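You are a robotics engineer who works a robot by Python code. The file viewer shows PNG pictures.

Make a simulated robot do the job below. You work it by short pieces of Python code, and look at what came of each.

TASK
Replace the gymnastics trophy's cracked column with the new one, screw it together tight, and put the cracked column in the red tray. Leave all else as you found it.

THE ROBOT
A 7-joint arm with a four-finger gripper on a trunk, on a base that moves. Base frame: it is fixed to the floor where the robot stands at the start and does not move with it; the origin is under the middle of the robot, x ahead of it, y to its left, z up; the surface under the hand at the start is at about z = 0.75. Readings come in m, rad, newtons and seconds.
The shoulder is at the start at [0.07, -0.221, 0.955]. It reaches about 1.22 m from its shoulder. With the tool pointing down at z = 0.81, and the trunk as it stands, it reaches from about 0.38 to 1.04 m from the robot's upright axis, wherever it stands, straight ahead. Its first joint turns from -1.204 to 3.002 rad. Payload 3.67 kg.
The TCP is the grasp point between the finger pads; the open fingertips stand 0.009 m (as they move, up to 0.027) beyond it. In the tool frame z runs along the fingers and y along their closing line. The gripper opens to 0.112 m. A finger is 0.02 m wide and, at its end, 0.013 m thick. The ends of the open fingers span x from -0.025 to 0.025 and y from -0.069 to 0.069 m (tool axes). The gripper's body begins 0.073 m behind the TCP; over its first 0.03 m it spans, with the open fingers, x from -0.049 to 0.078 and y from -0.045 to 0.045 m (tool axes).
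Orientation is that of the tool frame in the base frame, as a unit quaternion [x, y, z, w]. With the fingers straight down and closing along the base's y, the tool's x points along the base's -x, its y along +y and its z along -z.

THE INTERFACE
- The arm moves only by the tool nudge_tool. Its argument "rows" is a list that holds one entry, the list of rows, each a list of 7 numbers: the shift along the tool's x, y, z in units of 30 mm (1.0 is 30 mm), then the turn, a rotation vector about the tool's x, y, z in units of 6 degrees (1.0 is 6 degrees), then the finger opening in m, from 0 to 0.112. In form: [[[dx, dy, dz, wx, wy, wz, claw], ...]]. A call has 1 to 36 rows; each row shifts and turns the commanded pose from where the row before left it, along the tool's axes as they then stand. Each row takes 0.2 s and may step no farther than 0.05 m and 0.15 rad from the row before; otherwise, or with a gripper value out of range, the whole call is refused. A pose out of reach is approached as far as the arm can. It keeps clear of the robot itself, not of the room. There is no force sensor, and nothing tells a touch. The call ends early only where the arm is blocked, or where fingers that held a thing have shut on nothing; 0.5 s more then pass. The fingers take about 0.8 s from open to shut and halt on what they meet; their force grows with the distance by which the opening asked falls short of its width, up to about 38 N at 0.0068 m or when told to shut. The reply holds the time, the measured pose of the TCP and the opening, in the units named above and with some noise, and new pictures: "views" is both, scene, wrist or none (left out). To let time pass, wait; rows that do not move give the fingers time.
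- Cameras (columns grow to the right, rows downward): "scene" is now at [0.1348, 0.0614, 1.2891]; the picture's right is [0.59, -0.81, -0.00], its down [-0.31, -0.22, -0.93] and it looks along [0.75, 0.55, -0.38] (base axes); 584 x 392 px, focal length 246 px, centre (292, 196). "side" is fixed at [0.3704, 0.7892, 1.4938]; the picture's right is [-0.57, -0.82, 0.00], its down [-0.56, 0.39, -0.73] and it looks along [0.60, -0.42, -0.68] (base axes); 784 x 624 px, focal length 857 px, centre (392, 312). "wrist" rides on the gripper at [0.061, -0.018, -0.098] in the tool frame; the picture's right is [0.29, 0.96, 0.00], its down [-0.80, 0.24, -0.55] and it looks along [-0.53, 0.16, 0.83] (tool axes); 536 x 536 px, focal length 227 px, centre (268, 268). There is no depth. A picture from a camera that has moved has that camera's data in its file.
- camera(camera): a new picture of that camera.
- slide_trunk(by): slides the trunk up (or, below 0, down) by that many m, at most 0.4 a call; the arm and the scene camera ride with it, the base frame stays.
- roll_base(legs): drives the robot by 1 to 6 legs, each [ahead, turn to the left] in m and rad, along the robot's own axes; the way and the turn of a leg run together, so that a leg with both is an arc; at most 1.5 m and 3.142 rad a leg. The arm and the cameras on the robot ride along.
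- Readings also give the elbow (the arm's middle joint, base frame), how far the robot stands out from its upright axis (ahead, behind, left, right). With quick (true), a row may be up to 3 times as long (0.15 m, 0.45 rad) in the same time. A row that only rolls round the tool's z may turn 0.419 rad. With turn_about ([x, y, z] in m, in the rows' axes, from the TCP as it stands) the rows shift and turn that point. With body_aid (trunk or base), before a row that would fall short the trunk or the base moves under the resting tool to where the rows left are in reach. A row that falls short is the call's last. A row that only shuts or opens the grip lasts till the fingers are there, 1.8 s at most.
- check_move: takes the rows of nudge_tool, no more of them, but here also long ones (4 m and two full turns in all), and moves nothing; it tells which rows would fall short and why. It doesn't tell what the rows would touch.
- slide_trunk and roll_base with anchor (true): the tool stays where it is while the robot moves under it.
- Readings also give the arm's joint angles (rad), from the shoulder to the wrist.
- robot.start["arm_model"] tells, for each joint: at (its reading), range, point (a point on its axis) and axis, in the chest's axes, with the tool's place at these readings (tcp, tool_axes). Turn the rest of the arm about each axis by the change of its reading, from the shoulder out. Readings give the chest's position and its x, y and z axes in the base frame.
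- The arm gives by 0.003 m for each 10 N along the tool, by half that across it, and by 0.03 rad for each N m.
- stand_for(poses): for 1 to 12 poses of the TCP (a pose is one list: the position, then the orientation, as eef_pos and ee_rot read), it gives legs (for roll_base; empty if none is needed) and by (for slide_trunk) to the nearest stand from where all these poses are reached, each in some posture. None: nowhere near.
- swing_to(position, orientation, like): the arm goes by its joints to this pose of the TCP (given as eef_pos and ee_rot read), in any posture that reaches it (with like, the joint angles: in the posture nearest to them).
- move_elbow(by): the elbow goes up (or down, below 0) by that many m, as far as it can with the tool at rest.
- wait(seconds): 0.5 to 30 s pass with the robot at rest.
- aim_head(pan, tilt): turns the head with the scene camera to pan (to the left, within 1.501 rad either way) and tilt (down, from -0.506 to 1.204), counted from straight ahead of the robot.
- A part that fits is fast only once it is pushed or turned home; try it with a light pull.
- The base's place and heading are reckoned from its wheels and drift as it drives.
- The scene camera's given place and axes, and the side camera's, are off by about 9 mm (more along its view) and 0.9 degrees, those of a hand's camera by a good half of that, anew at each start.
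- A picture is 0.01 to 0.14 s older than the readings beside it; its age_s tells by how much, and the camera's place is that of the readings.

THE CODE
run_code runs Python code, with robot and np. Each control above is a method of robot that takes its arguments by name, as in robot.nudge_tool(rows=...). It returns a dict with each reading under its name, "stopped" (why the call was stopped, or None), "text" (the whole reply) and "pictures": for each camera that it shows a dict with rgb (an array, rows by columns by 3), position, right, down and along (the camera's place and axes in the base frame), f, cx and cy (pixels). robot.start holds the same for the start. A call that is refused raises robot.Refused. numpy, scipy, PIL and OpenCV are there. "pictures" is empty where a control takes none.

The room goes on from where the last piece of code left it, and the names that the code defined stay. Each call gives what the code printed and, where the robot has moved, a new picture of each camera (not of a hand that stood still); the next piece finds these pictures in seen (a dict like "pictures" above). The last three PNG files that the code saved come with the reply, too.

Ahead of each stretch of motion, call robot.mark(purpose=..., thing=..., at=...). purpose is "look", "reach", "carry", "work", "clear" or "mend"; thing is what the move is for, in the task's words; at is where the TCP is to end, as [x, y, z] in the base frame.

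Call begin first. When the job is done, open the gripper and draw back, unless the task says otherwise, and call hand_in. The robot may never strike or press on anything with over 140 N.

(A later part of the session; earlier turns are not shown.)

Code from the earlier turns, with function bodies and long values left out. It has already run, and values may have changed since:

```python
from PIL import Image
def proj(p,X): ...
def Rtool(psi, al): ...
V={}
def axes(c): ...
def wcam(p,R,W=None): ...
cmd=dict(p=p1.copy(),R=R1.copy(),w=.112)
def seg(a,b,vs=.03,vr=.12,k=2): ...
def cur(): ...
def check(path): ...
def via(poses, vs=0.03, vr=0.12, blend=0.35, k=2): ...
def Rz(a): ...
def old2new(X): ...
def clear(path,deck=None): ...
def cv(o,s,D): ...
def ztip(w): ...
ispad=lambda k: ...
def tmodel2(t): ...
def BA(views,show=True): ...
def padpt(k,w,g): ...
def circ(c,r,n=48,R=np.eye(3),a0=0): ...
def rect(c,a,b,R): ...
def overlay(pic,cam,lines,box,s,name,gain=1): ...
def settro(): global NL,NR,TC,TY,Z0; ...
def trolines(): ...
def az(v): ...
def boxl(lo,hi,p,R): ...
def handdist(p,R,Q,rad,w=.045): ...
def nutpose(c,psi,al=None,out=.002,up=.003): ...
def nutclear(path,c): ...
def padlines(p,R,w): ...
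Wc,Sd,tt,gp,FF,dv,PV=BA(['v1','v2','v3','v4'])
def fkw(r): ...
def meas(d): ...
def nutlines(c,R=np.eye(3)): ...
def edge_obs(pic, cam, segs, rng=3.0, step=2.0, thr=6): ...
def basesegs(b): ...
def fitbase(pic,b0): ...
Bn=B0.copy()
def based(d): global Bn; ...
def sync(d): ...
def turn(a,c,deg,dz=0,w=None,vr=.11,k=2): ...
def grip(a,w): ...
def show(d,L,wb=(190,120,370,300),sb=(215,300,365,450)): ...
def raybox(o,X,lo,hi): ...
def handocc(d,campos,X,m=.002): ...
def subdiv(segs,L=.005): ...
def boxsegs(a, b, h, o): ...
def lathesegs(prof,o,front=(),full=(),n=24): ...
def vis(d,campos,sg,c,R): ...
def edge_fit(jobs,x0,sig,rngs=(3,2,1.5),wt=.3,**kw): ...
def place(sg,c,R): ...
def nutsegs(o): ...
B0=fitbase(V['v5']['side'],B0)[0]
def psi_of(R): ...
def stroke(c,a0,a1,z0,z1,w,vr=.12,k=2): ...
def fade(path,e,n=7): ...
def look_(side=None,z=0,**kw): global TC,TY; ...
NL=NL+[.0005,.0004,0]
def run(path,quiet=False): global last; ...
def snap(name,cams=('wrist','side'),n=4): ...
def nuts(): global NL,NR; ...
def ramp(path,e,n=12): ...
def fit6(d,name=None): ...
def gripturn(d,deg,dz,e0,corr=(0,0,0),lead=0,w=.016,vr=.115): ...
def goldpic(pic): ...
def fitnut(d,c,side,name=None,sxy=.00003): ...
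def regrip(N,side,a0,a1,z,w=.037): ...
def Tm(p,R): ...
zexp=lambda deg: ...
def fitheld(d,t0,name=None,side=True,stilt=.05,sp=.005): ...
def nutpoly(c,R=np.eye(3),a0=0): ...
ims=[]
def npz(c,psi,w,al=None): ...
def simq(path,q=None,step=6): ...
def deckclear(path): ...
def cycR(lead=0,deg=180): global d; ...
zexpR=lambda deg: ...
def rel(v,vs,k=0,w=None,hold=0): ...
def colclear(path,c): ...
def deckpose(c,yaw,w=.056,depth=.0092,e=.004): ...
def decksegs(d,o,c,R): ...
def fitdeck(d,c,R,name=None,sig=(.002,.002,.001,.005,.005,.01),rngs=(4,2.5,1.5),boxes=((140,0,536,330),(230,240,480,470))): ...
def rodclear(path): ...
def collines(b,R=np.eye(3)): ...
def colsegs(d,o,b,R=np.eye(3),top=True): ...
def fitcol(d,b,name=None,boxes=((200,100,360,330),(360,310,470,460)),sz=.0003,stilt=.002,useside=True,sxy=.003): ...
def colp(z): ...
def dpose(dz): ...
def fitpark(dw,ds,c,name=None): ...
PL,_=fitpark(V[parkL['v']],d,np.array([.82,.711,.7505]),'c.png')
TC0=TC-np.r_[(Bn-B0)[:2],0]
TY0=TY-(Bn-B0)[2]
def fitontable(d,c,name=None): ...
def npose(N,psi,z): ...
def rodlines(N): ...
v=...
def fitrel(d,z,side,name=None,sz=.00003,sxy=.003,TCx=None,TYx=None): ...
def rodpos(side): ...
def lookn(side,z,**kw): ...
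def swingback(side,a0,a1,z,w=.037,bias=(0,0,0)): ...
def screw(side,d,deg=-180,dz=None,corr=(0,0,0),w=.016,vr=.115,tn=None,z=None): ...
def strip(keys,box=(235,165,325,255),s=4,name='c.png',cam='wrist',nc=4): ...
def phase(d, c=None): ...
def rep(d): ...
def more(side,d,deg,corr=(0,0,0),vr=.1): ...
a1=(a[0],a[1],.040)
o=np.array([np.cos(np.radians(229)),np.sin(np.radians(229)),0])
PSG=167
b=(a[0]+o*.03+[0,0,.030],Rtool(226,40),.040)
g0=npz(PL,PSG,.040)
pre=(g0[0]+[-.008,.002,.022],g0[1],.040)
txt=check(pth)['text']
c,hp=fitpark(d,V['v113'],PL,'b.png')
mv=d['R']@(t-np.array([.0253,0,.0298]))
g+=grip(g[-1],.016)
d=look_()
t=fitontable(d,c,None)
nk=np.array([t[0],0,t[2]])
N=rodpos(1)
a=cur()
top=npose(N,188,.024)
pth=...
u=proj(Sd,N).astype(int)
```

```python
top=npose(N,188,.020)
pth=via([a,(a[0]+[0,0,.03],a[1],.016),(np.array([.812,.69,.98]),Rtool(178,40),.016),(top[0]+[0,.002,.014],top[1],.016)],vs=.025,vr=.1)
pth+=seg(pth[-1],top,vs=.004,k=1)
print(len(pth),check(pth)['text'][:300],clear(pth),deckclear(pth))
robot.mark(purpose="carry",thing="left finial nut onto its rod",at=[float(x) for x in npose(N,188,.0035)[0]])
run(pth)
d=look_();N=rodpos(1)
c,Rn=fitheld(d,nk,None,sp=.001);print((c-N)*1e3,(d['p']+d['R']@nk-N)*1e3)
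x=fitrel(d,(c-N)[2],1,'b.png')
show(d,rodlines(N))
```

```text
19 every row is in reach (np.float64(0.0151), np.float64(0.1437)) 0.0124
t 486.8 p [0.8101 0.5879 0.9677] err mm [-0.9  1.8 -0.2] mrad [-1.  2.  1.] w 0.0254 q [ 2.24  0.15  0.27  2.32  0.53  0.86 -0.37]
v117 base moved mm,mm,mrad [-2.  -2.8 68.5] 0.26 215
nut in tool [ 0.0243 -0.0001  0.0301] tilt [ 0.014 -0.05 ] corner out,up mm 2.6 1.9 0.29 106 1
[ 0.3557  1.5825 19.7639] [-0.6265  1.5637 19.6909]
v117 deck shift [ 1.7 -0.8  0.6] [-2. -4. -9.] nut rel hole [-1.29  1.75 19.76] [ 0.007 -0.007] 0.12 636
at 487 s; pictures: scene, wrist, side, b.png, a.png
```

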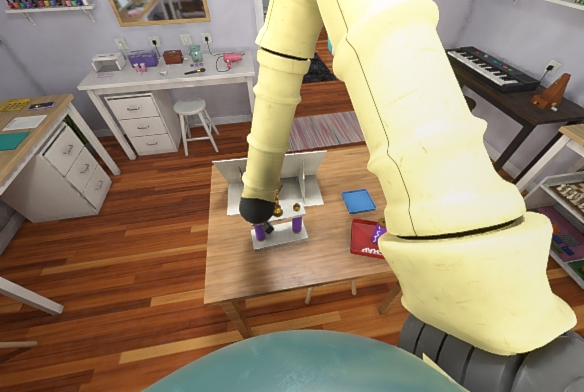

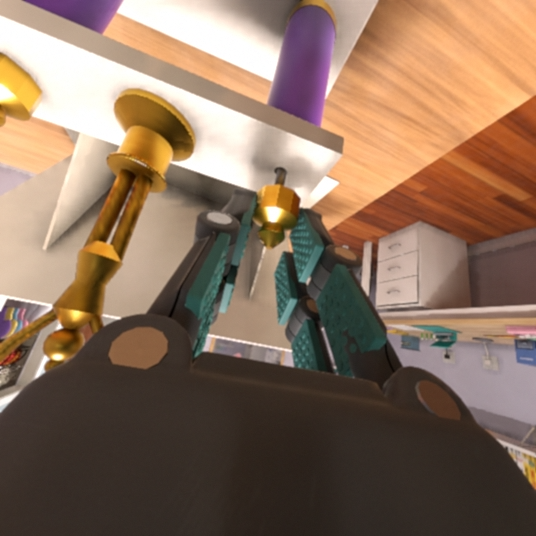

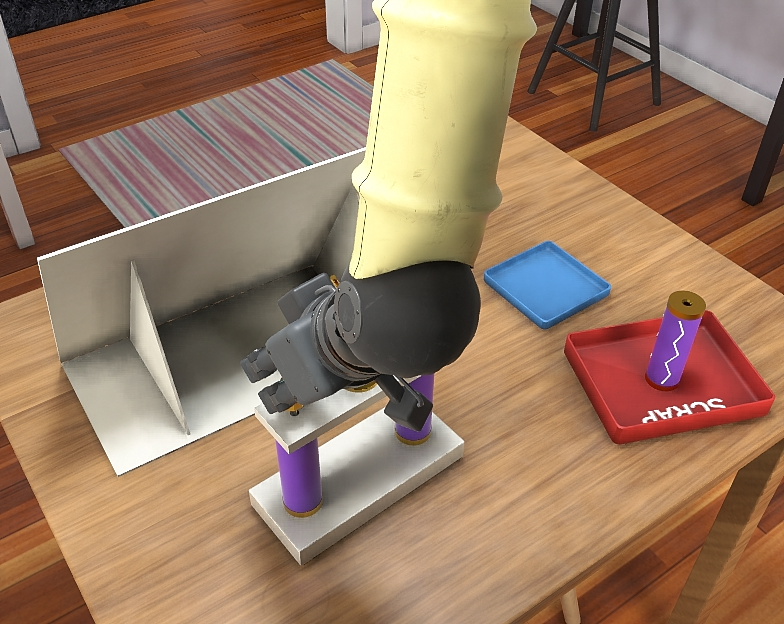

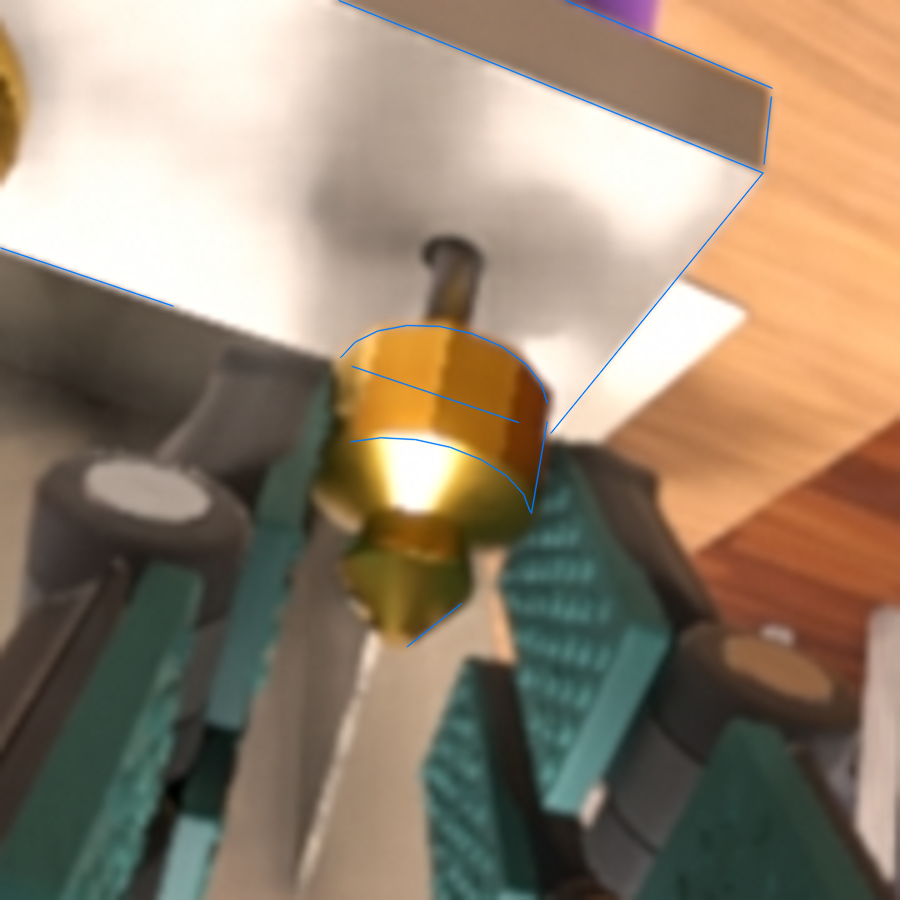

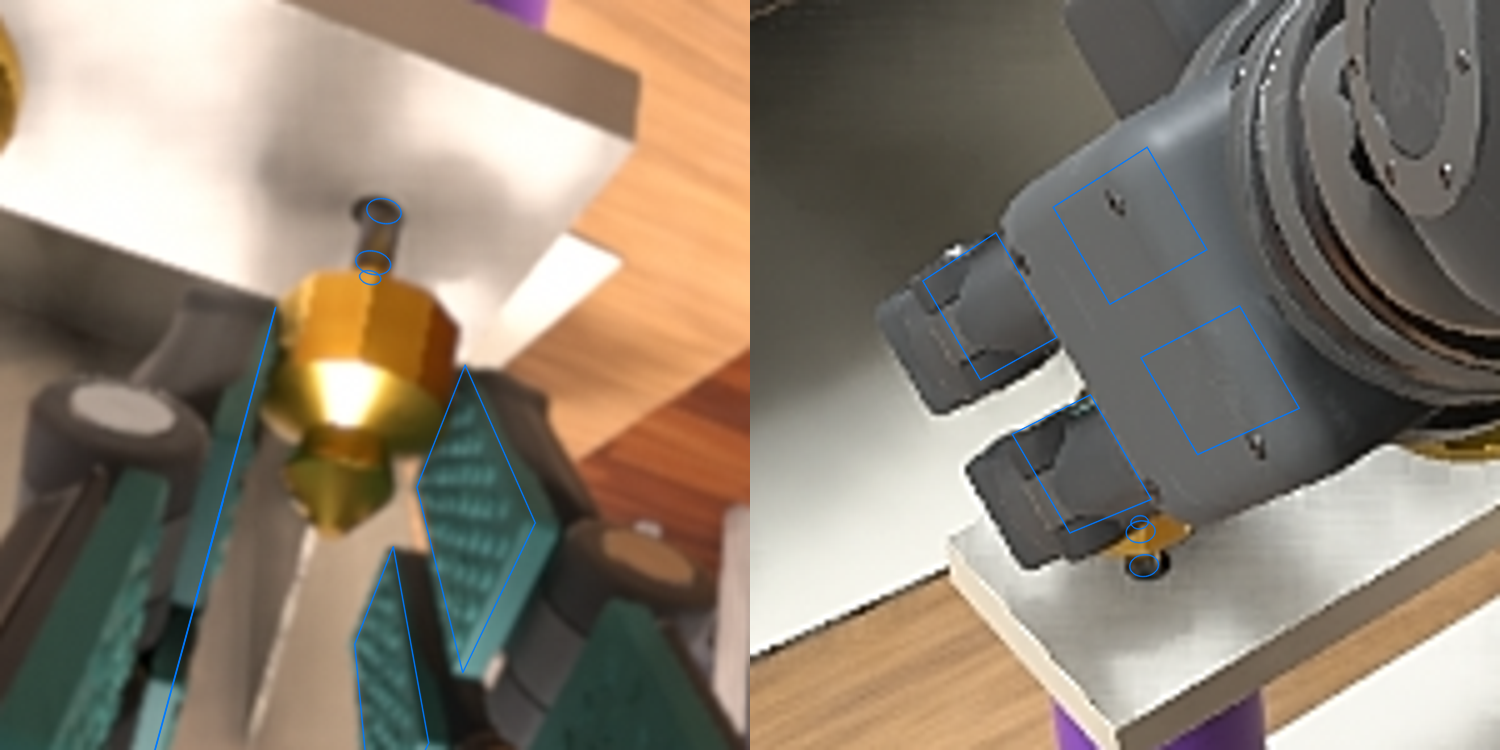

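```python
run(rel([.0014,-.0013,-.0058],.0018))
def where(side=1):
    global N,c
    d=look_();N=rodpos(side);c=d['p']+d['R']@nk
    x=fitrel(d,(c-N)[2]-.0005,side,'b.png')
    print('by arm',((c-N)*1e3).round(1),'by deck',((c-(N+[-.001,0,0]+x[:3]+[.0005,.0008,0]))*1e3).round(1))
    show(d,rodlines(N));return d
d=where()
```

```text
t 488.1 p [0.812  0.586  0.9617] err mm [-0.1  0.1 -0.1] mrad [-0.  2.  0.] w 0.0254 q [ 2.22  0.16  0.27  2.31  0.52  0.87 -0.38]
v118 base moved mm,mm,mrad [-2.  -2.8 68.4] 0.26 214
v118 deck shift [ 1.6 -0.7  0.7] [-2. -4. -9.] nut rel hole [ 0.22  0.19 13.61] [ 0.005 -0.011] 0.12 661
by arm [ 0.9 -0.2 14.1] by deck [-0.2 -0.3 13.5]
at 488 s; pictures: scene, wrist, side, b.png, a.png
```

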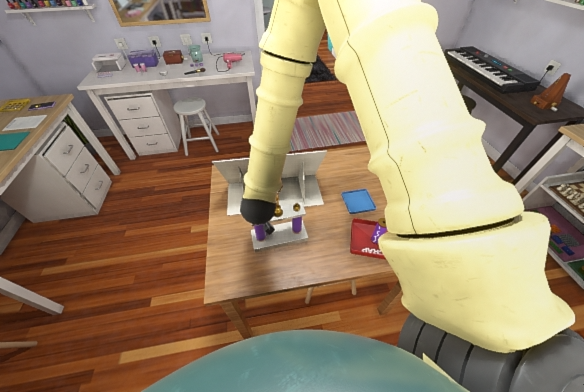

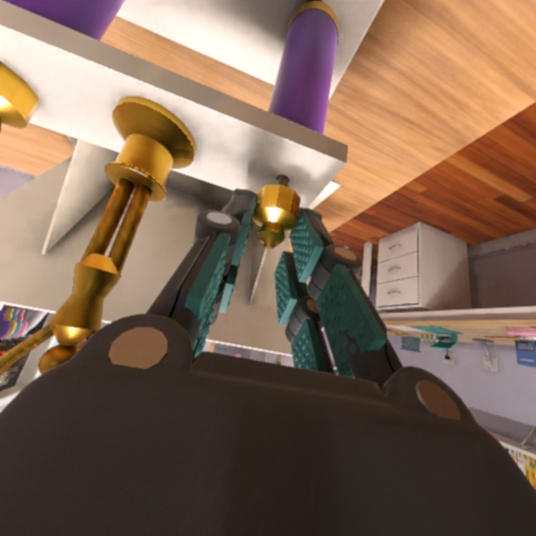

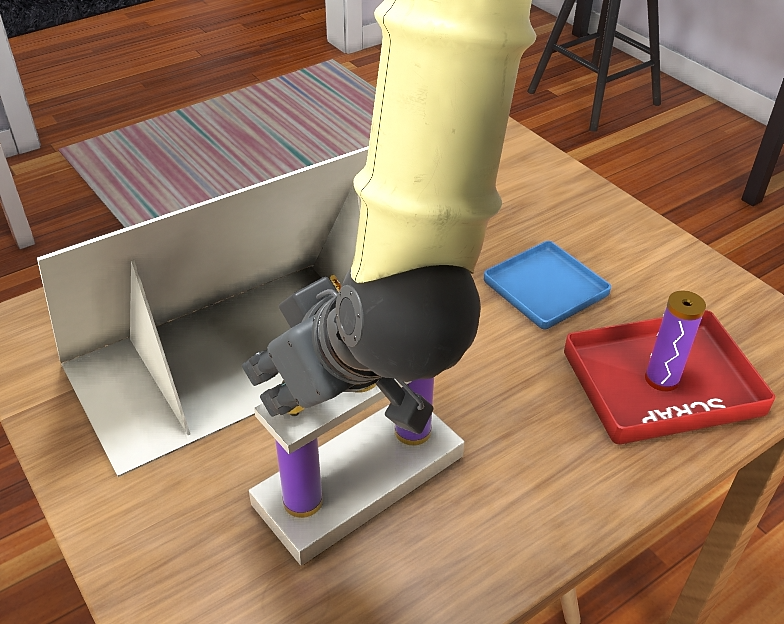

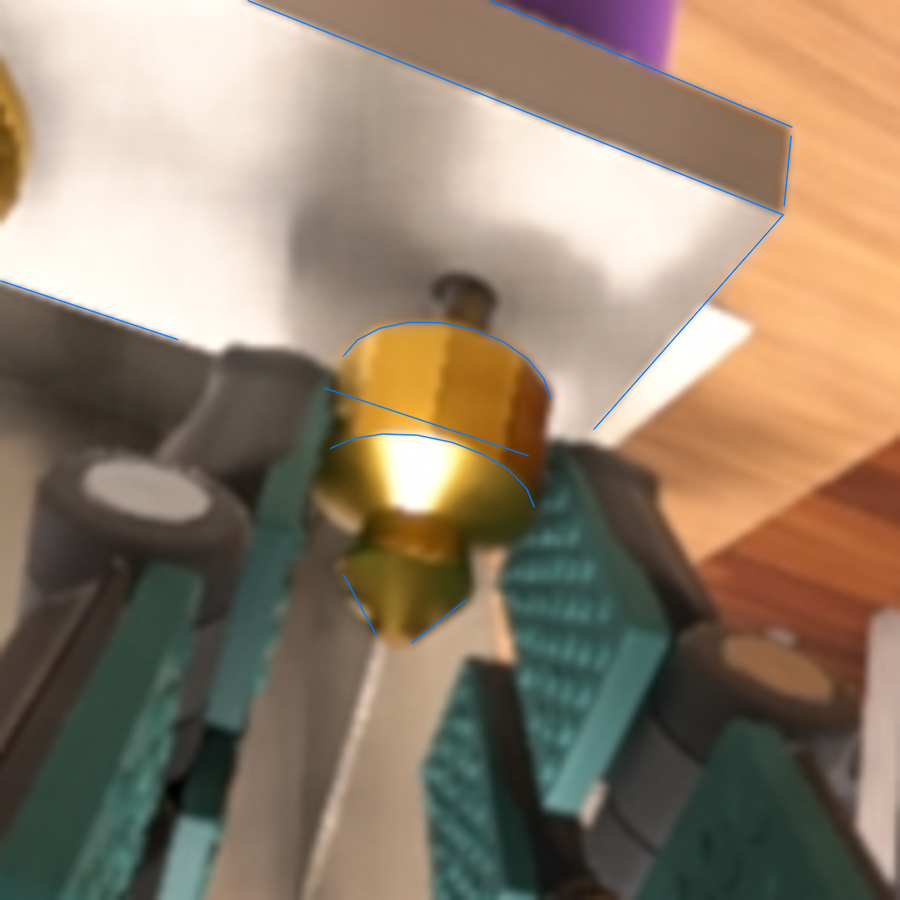

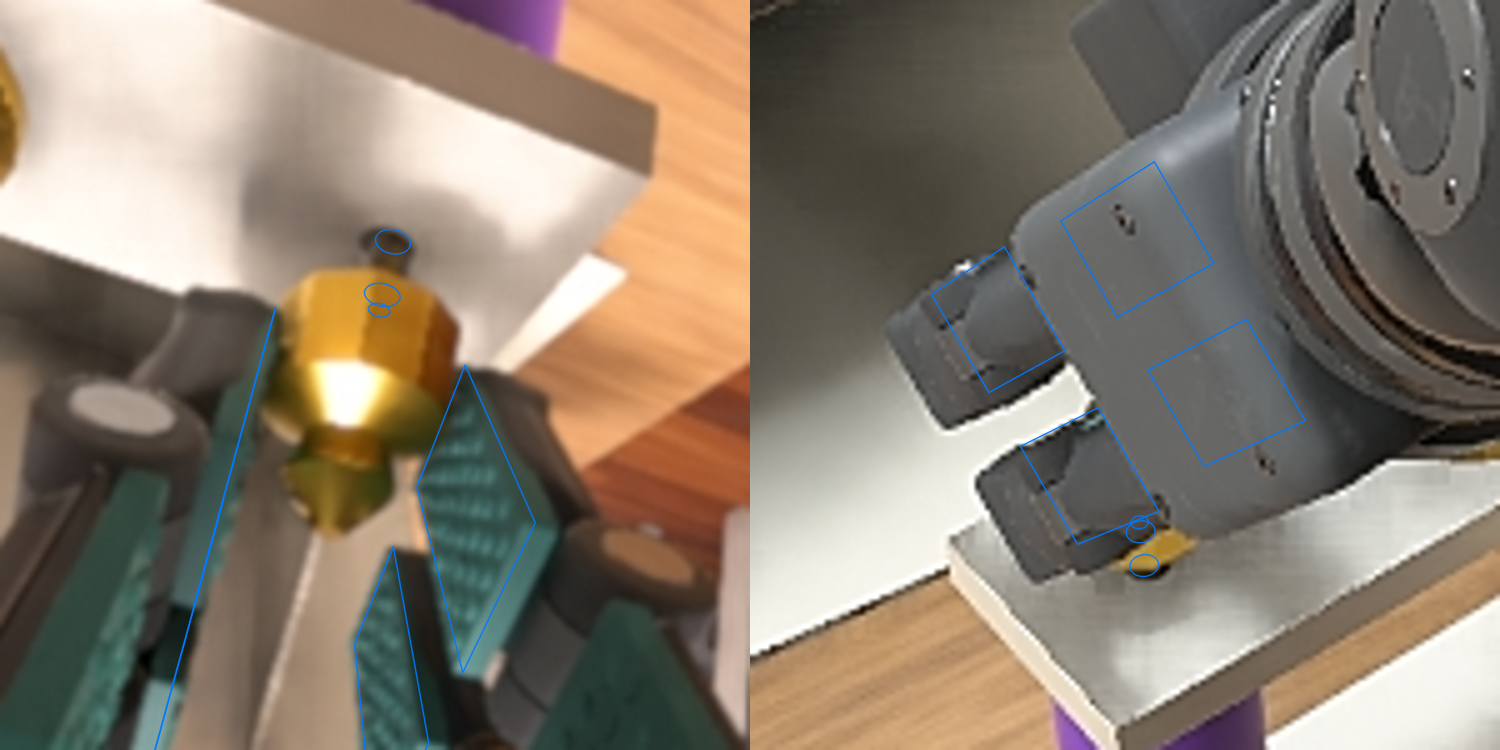

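```python
run(rel([.0001,.0003,-.0055],.0015))
ez=(cmd['p']-cmd['tp'])[2]
if ez<.0016: run(rel([0,0,-.0062-ez],.0015))
d=where()
```

```text
t 488.9 p [0.8123 0.5853 0.9597] err mm [ 0.  -0.5  3.2] mrad [ 2. -8. -1.] w 0.0254 q [ 2.21  0.16  0.27  2.31  0.52  0.88 -0.38]
v119 base moved mm,mm,mrad [-2.  -2.8 68.5] 0.25 213
v119 deck shift [ 1.5 -1.3  0.4] [ 0. -4. -7.] nut rel hole [ 0.99  0.4  11.26] [-0.001 -0.009] 0.14 684
by arm [ 1.3 -0.6 11.8] by deck [ 0.4 -0.1 11.3]
at 489 s; pictures: scene, wrist, side, b.png, a.png
```

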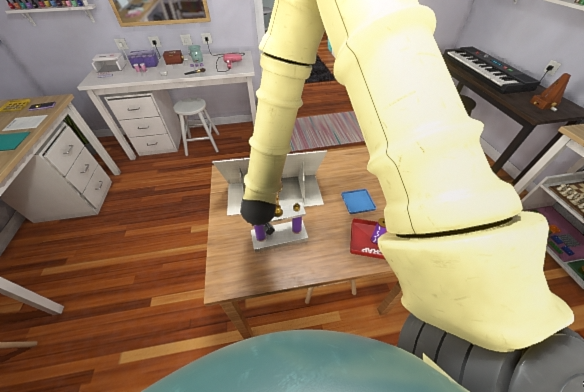

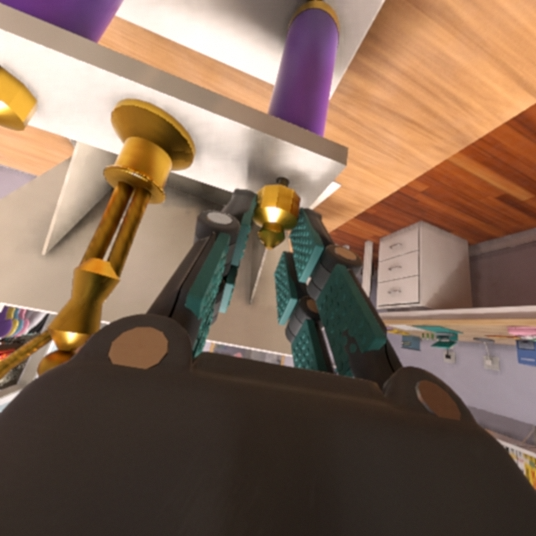

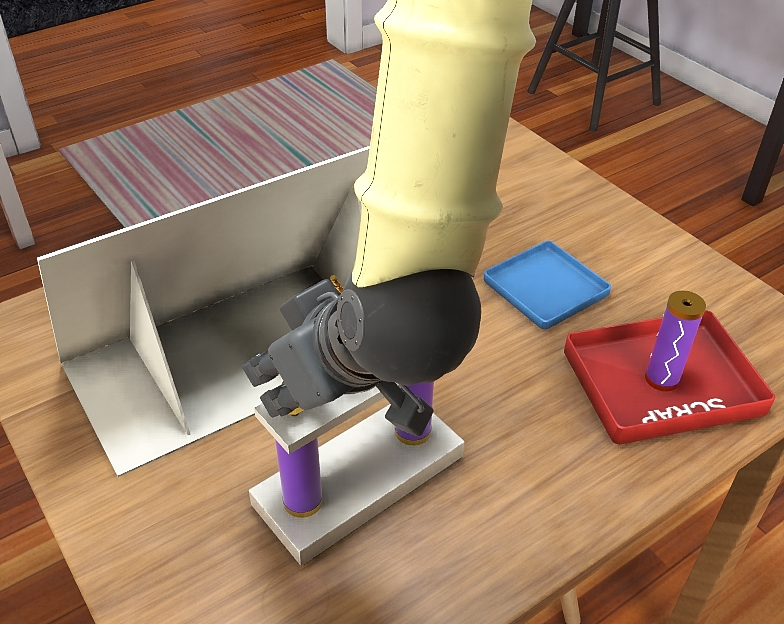

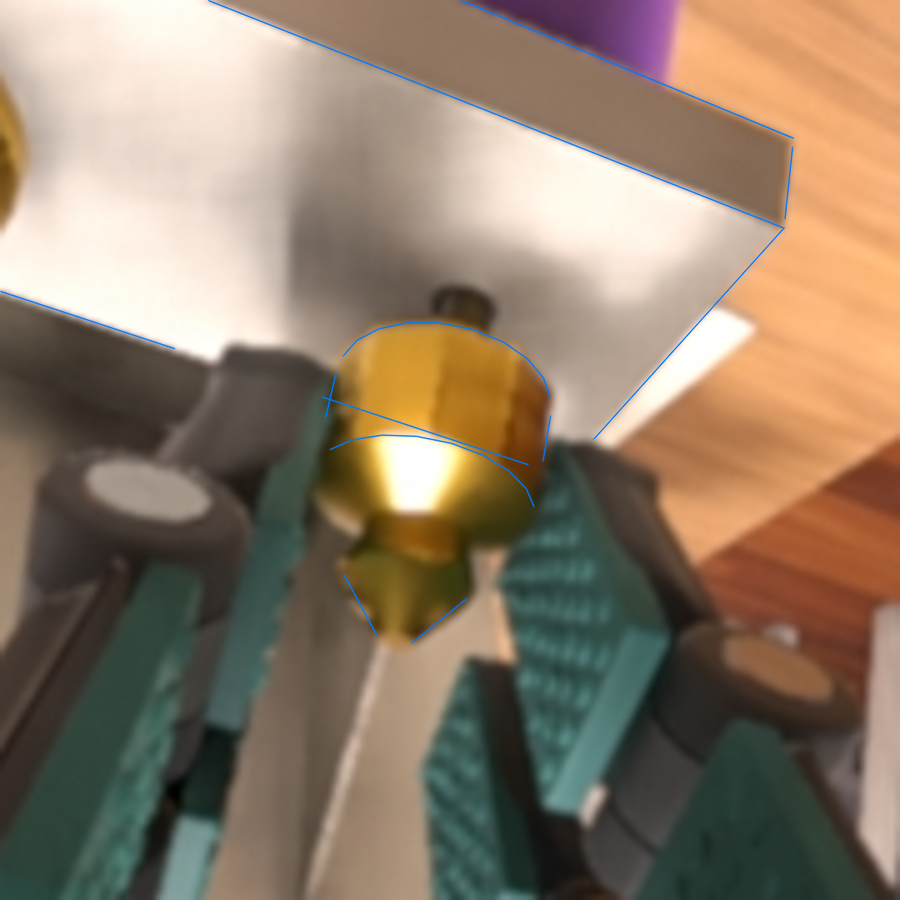

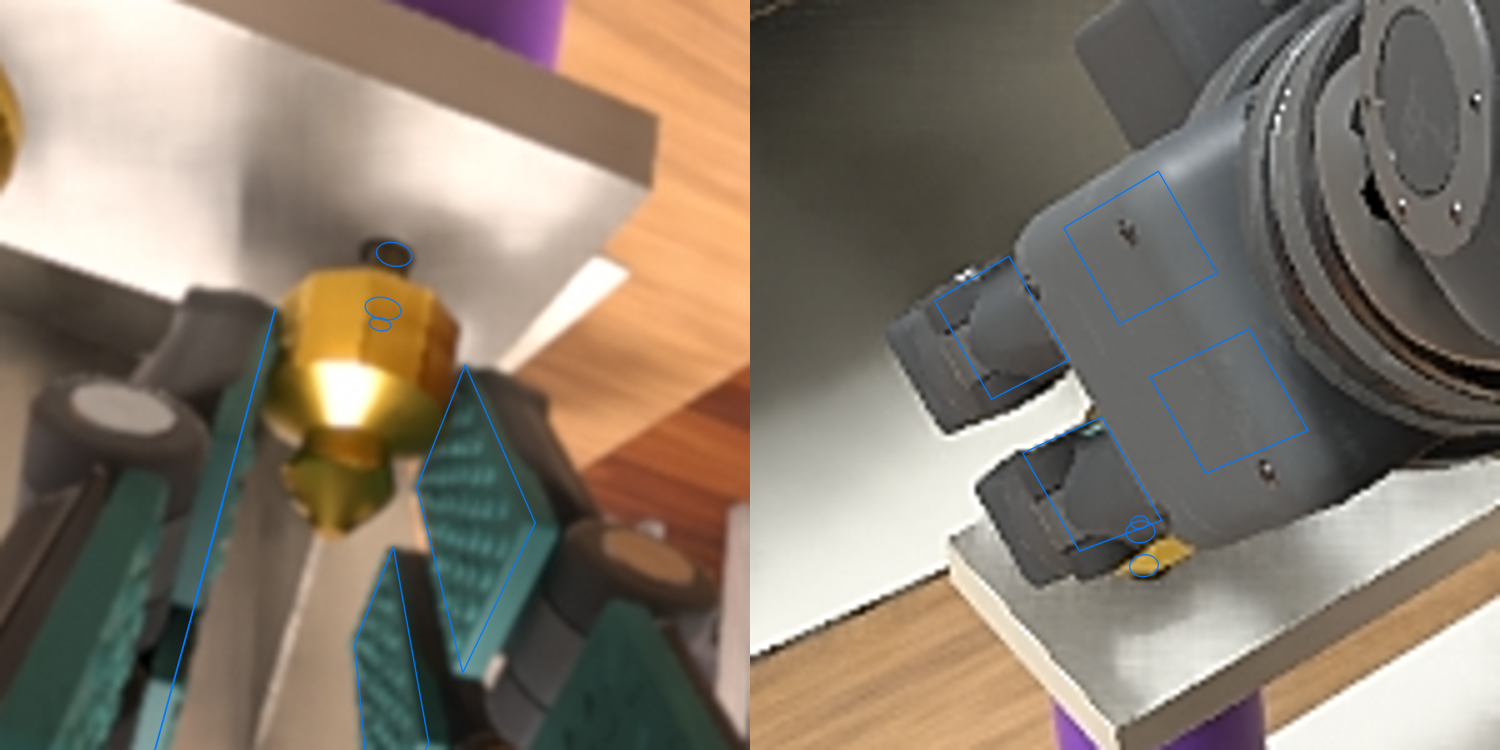

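```python
for k,z in [('v13',.0018),('v15',.0022),('v17',.0028),('v19',.0033),('v22',.0035),('v24',.0052),('v25',.0095)]:
    b,e,n=fitbase(V[k]['side'],Bn);fitrel(V[k],z,1,None,TCx=TC0+np.r_[(b-B0)[:2],0],TYx=TY0+(b-B0)[2])
    Nk=TC0+np.r_[(b-B0)[:2],0]+Rz(TY0+(b-B0)[2])@[0,.07,0]+[.001,0,0];print('   rod in tool',V[k]['R'].T@(Nk+[0,0,z]-V[k]['p']))
for k,z in [('v98',.0016),('v100',.00125),('v102',.00085)]:
    b,e,n=fitbase(V[k]['side'],Bn);fitrel(V[k],z,-1,None,TCx=TC0+np.r_[(b-B0)[:2],0],TYx=TY0+(b-B0)[2])
ims=[]
for k in ['v117','v119']:
    v=V[k];cc=v['p']+v['R']@nk
    L=[np.array([cc+[0,0,.035],cc+[0,0,-.025]]),circ(cc,.0125),circ(cc,.0025),circ(np.r_[cc[:2],N[2]+.0005],.0025),circ(cc+[0,0,.014],.0125)]
    ims.append(overlay(v['wrist'],wcam(v['p'],v['R'],Wc),L,(245,158,310,252),10,None))
Image.fromarray(np.hstack(ims)).save('c.png')
v=V['v119'];cc=v['p']+v['R']@nk;u=proj(Sd,N).astype(int)
ims=[overlay(V[k]['side'],Sd,[circ(V[k]['p']+V[k]['R']@nk,.0125)]+rodlines(N)[:1],(u[0]-20,u[1]-22,u[0]+20,u[1]+12),12,None) for k in ['v117','v118','v119']]
Image.fromarray(np.hstack(ims)).save('b.png')
```

```text
Traceback (most recent call last):
  File "code109", line 2, in <module>
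    b,e,n=fitbase(V[k]['side'],Bn);fitrel(V[k],z,1,None,TCx=TC0+np.r_[(b-B0)[:2],0],TYx=TY0+(b-B0)[2])
                                   ~~~~~~^^^^^^^^^^^^^^^^^^^^^^^^^^^^^^^^^^^^^^^^^^^^^^^^^^^^^^^^^^^^^
  File "code86", line 9, in fitrel
    print(d['name'],'deck shift',(x[:3]*1e3).round(1),(x[3:6]*1e3).round(0),'nut rel hole',((c+x[6:9]-h)*1e3).round(2),x[9:].round(3),e,n);return x
          ~^^^^^^^^
KeyError: 'name'
at 489 s; pictures: none, as the robot has not moved
```

```python
for k in V: V[k]['name']=k
for k,z in [('v13',.0018),('v15',.0022),('v17',.0028),('v19',.0033),('v22',.0035),('v24',.0052),('v25',.0095)]:
    b,e,n=fitbase(V[k]['side'],(Bn+B0)/2);b,e,n=fitbase(V[k]['side'],b);print(e,n,end=' ');fitrel(V[k],z,1,None,TCx=TC0+np.r_[(b-B0)[:2],0],TYx=TY0+(b-B0)[2])
for k,z in [('v98',.0016),('v100',.00125),('v102',.00085)]:
    b,e,n=fitbase(V[k]['side'],Bn);fitrel(V[k],z,-1,None,TCx=TC0+np.r_[(b-B0)[:2],0],TYx=TY0+(b-B0)[2])
ims=[]
for k in ['v117','v119']:
    v=V[k];cc=v['p']+v['R']@nk
    L=[np.array([cc+[0,0,.035],cc+[0,0,-.025]]),circ(cc,.0125),circ(cc,.0025),circ(np.r_[cc[:2],N[2]+.0005],.0025),circ(cc+[0,0,.014],.0125)]
    ims.append(overlay(v['wrist'],wcam(v['p'],v['R'],Wc),L,(245,158,310,252),10,None))
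Image.fromarray(np.hstack(ims)).save('c.png')
v=V['v119'];cc=v['p']+v['R']@nk;u=proj(Sd,N).astype(int)
ims=[overlay(V[k]['side'],Sd,[circ(V[k]['p']+V[k]['R']@nk,.0125)]+rodlines(N)[:1],(u[0]-20,u[1]-22,u[0]+20,u[1]+12),12,None) for k in ['v117','v118','v119']]
Image.fromarray(np.hstack(ims)).save('b.png')
```

```text
0.21 203 v13 deck shift [ 1.4 -0.2  0.6] [-2. -2. -2.] nut rel hole [-0.13  0.19  1.8 ] [ 0.002 -0.003] 0.14 633
0.21 209 v15 deck shift [ 1.4 -0.6  0.1] [-0. -3. -1.] nut rel hole [-0.21  0.14  2.2 ] [-0.004 -0.002] 0.13 641
0.22 215 v17 deck shift [ 1.8 -1.8  0.9] [-1. -1. -7.] nut rel hole [-0.18 -0.24  2.8 ] [0.002 0.001] 0.14 666
0.19 201 v19 deck shift [ 2.1 -0.9  0.9] [ -1.  -1. -10.] nut rel hole [-0.23 -0.31  3.3 ] [-0.007 -0.   ] 0.11 632
0.21 209 v22 deck shift [ 1.6 -0.1  0.4] [-1. -4. -2.] nut rel hole [-0.1  -0.25  3.5 ] [-0.005 -0.   ] 0.16 646
0.22 208 v24 deck shift [ 1.7 -0.8  0.8] [-2. -5. -3.] nut rel hole [ 0.   -0.42  5.2 ] [-0.  0.] 0.15 654
0.21 209 v25 deck shift [ 2.  -0.9  0.5] [-1. -5. -4.] nut rel hole [ 1.19 -0.89  9.5 ] [ 0.003 -0.002] 0.14 672
v98 deck shift [ 2.2 -0.6  0.6] [ 4. -1. -2.] nut rel hole [0.89 0.64 1.6 ] [-0.002 -0.003] 0.15 538
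v100 deck shift [ 1.3 -1.3  0.4] [ 4. -2. -3.] nut rel hole [0.93 0.88 1.25] [ 0.001 -0.007] 0.15 541
v102 deck shift [ 0.8 -1.   0.5] [ 4. -1. -2.] nut rel hole [0.97 0.78 0.85] [-0.004 -0.008] 0.14 530
at 489 s; pictures: c.png, b.png
```

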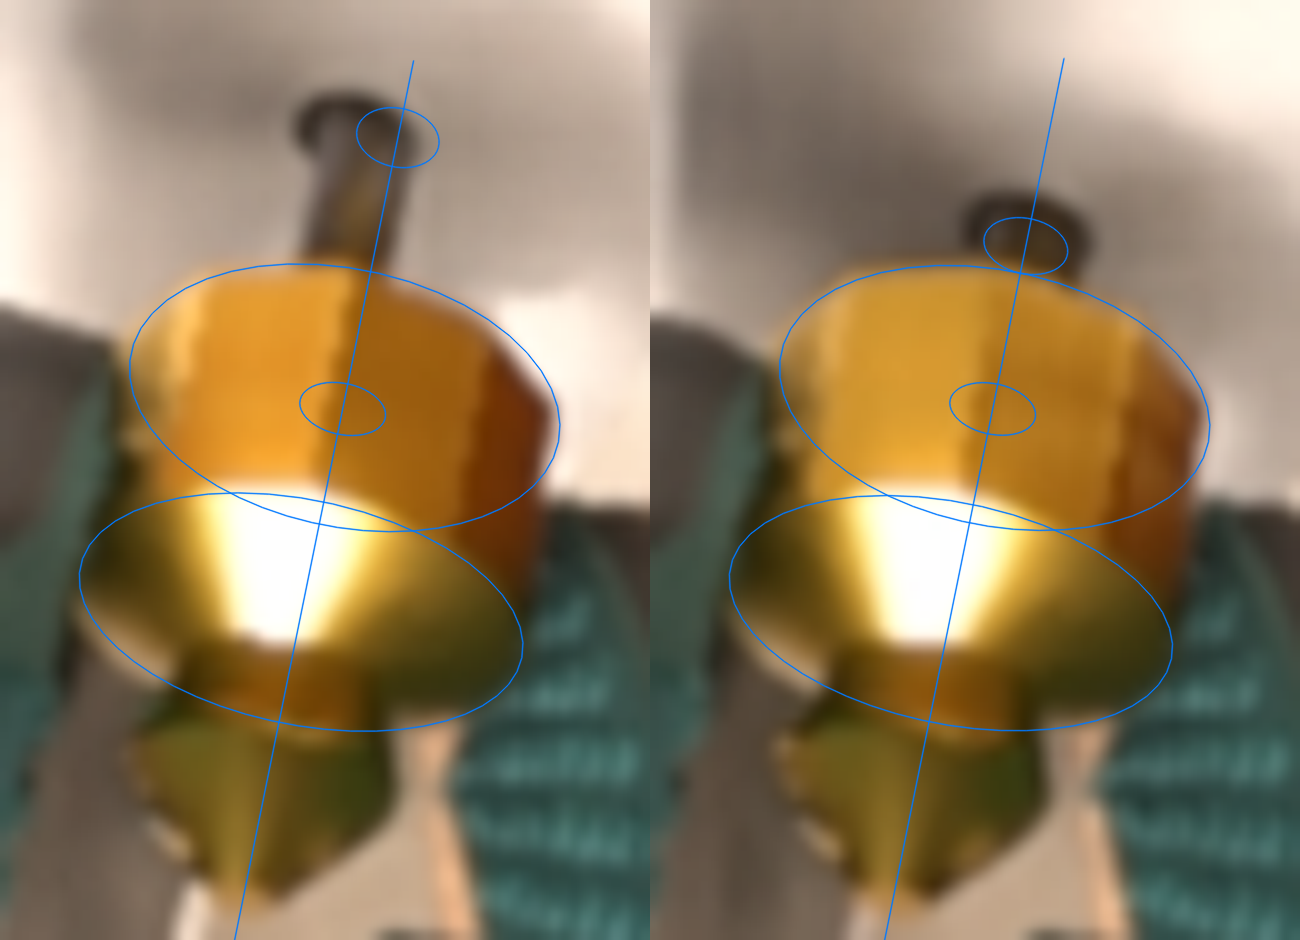

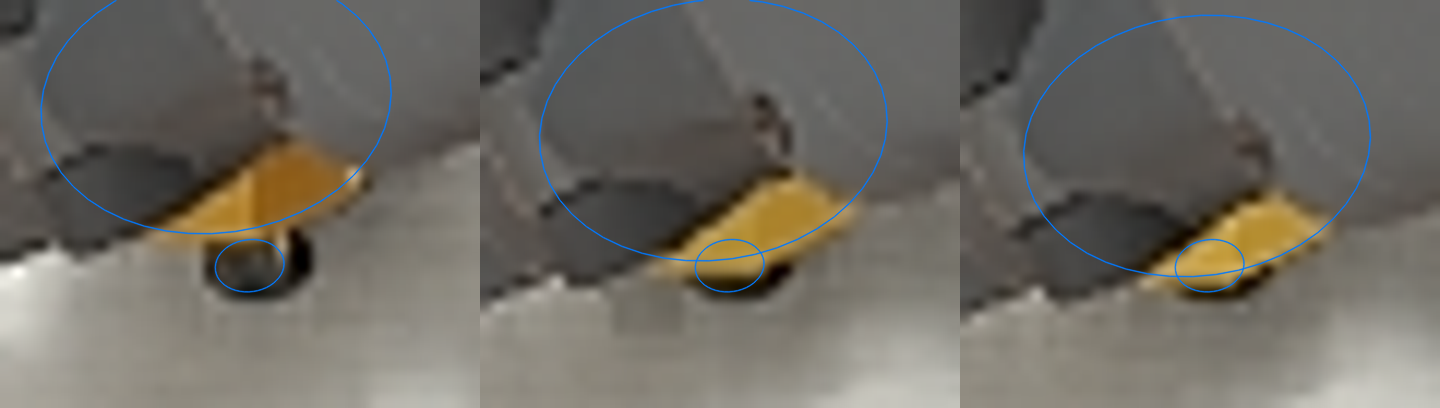

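```python
run(rel([-.0008,.0011,.0008],.0008,hold=1))
d=where()
```

```text
t 489.8 p [0.8105 0.5875 0.9561] err mm [-1.   1.3 -4.3] mrad [-2.  8.  1.] w 0.0251 q [ 2.21  0.16  0.28  2.31  0.52  0.88 -0.38]
v120 base moved mm,mm,mrad [-2.  -2.7 68.5] 0.26 214
v120 deck shift [ 1.3 -0.6  0.6] [-1. -3. -7.] nut rel hole [-0.35  1.01  7.81] [-0.01  -0.005] 0.15 665
by arm [-0.1  0.9  8.3] by deck [-0.9  0.7  7.7]
at 490 s; pictures: scene, wrist, side, b.png, a.png
```

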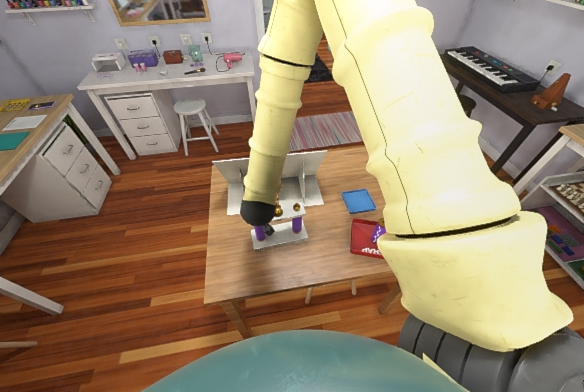

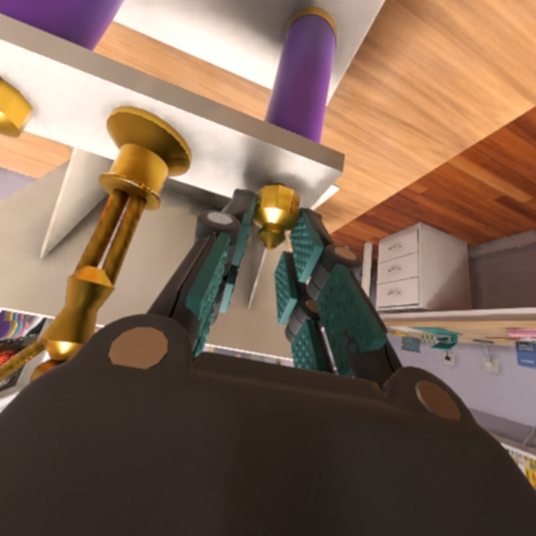

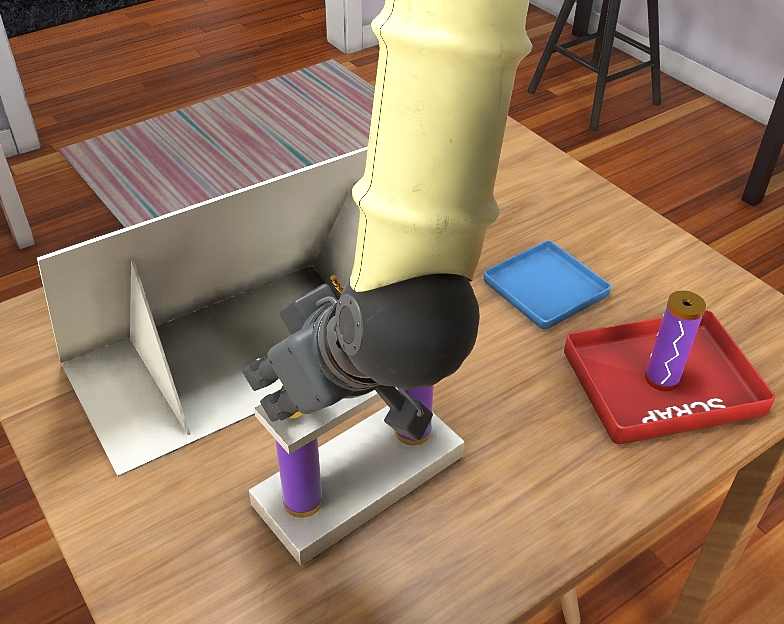

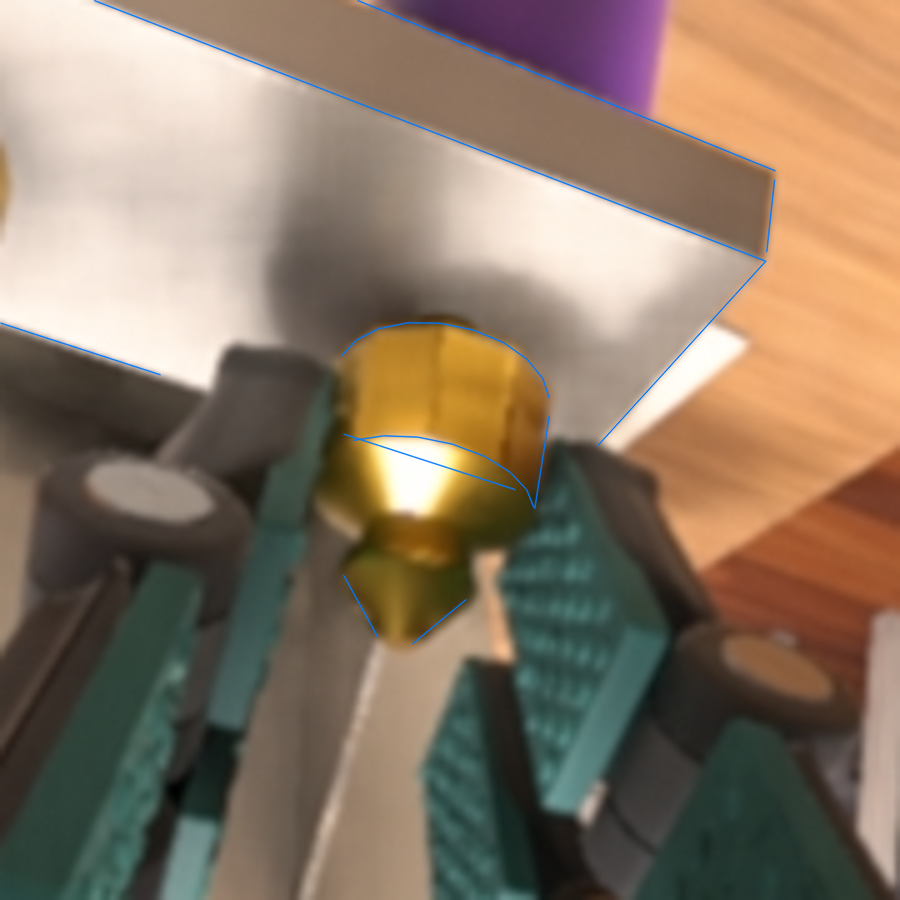

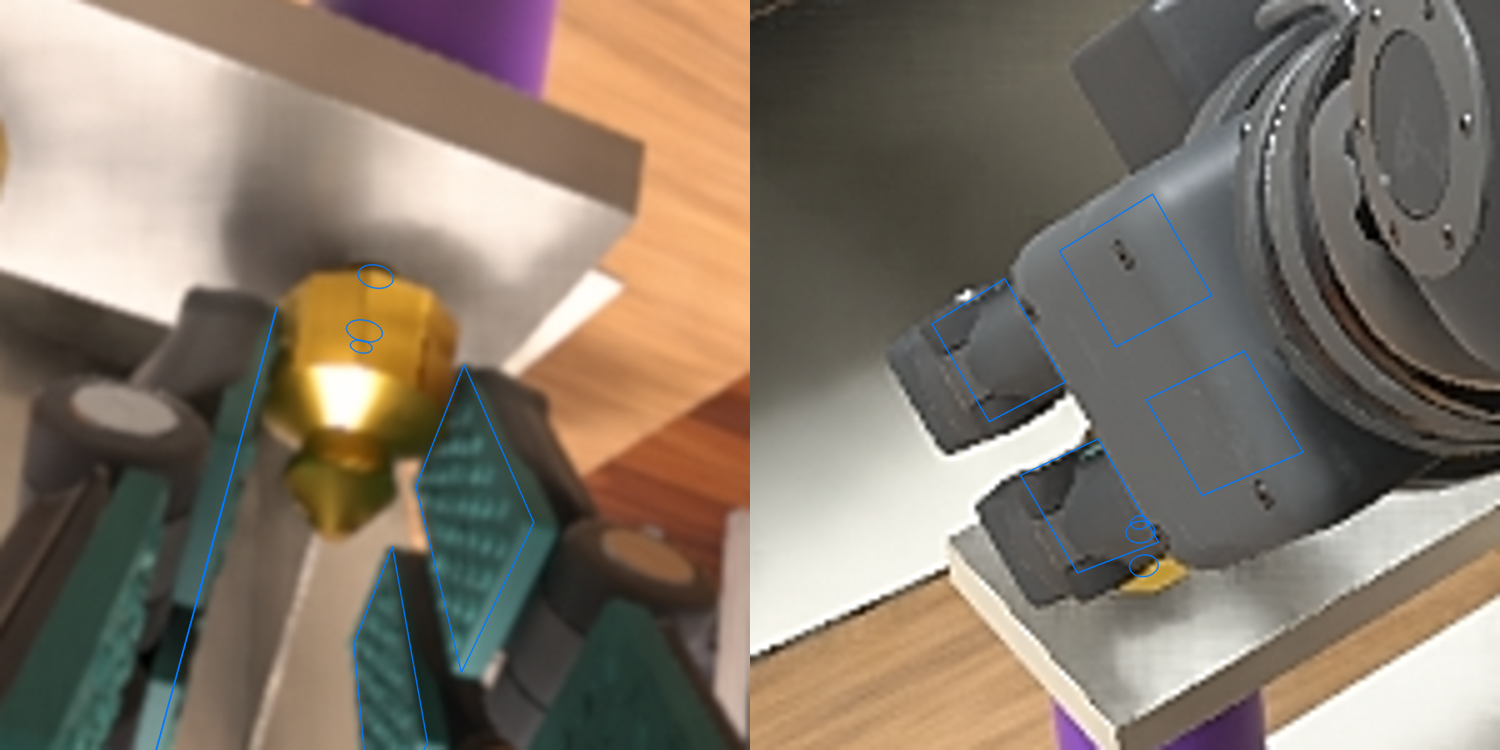

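```python
run(rel([.0002,-.0002,-.0062],.0014))
d=where()
```

```text
t 490.9 p [0.8106 0.586  0.9525] err mm [-0.6 -0.5  2.5] mrad [ 1. -1.  0.] w 0.0259 q [ 2.2   0.16  0.27  2.3   0.51  0.88 -0.38]
v121 base moved mm,mm,mrad [-1.9 -2.7 65.4] 0.24 211
v121 deck shift [ 1.1 -1.3  0.4] [-0. -3. -5.] nut rel hole [-0.74  0.81  4.15] [-0.003 -0.004] 0.13 666
by arm [-0.6 -0.   4.6] by deck [-1.2  0.4  4.2]
at 491 s; pictures: scene, wrist, side, b.png, a.png
```

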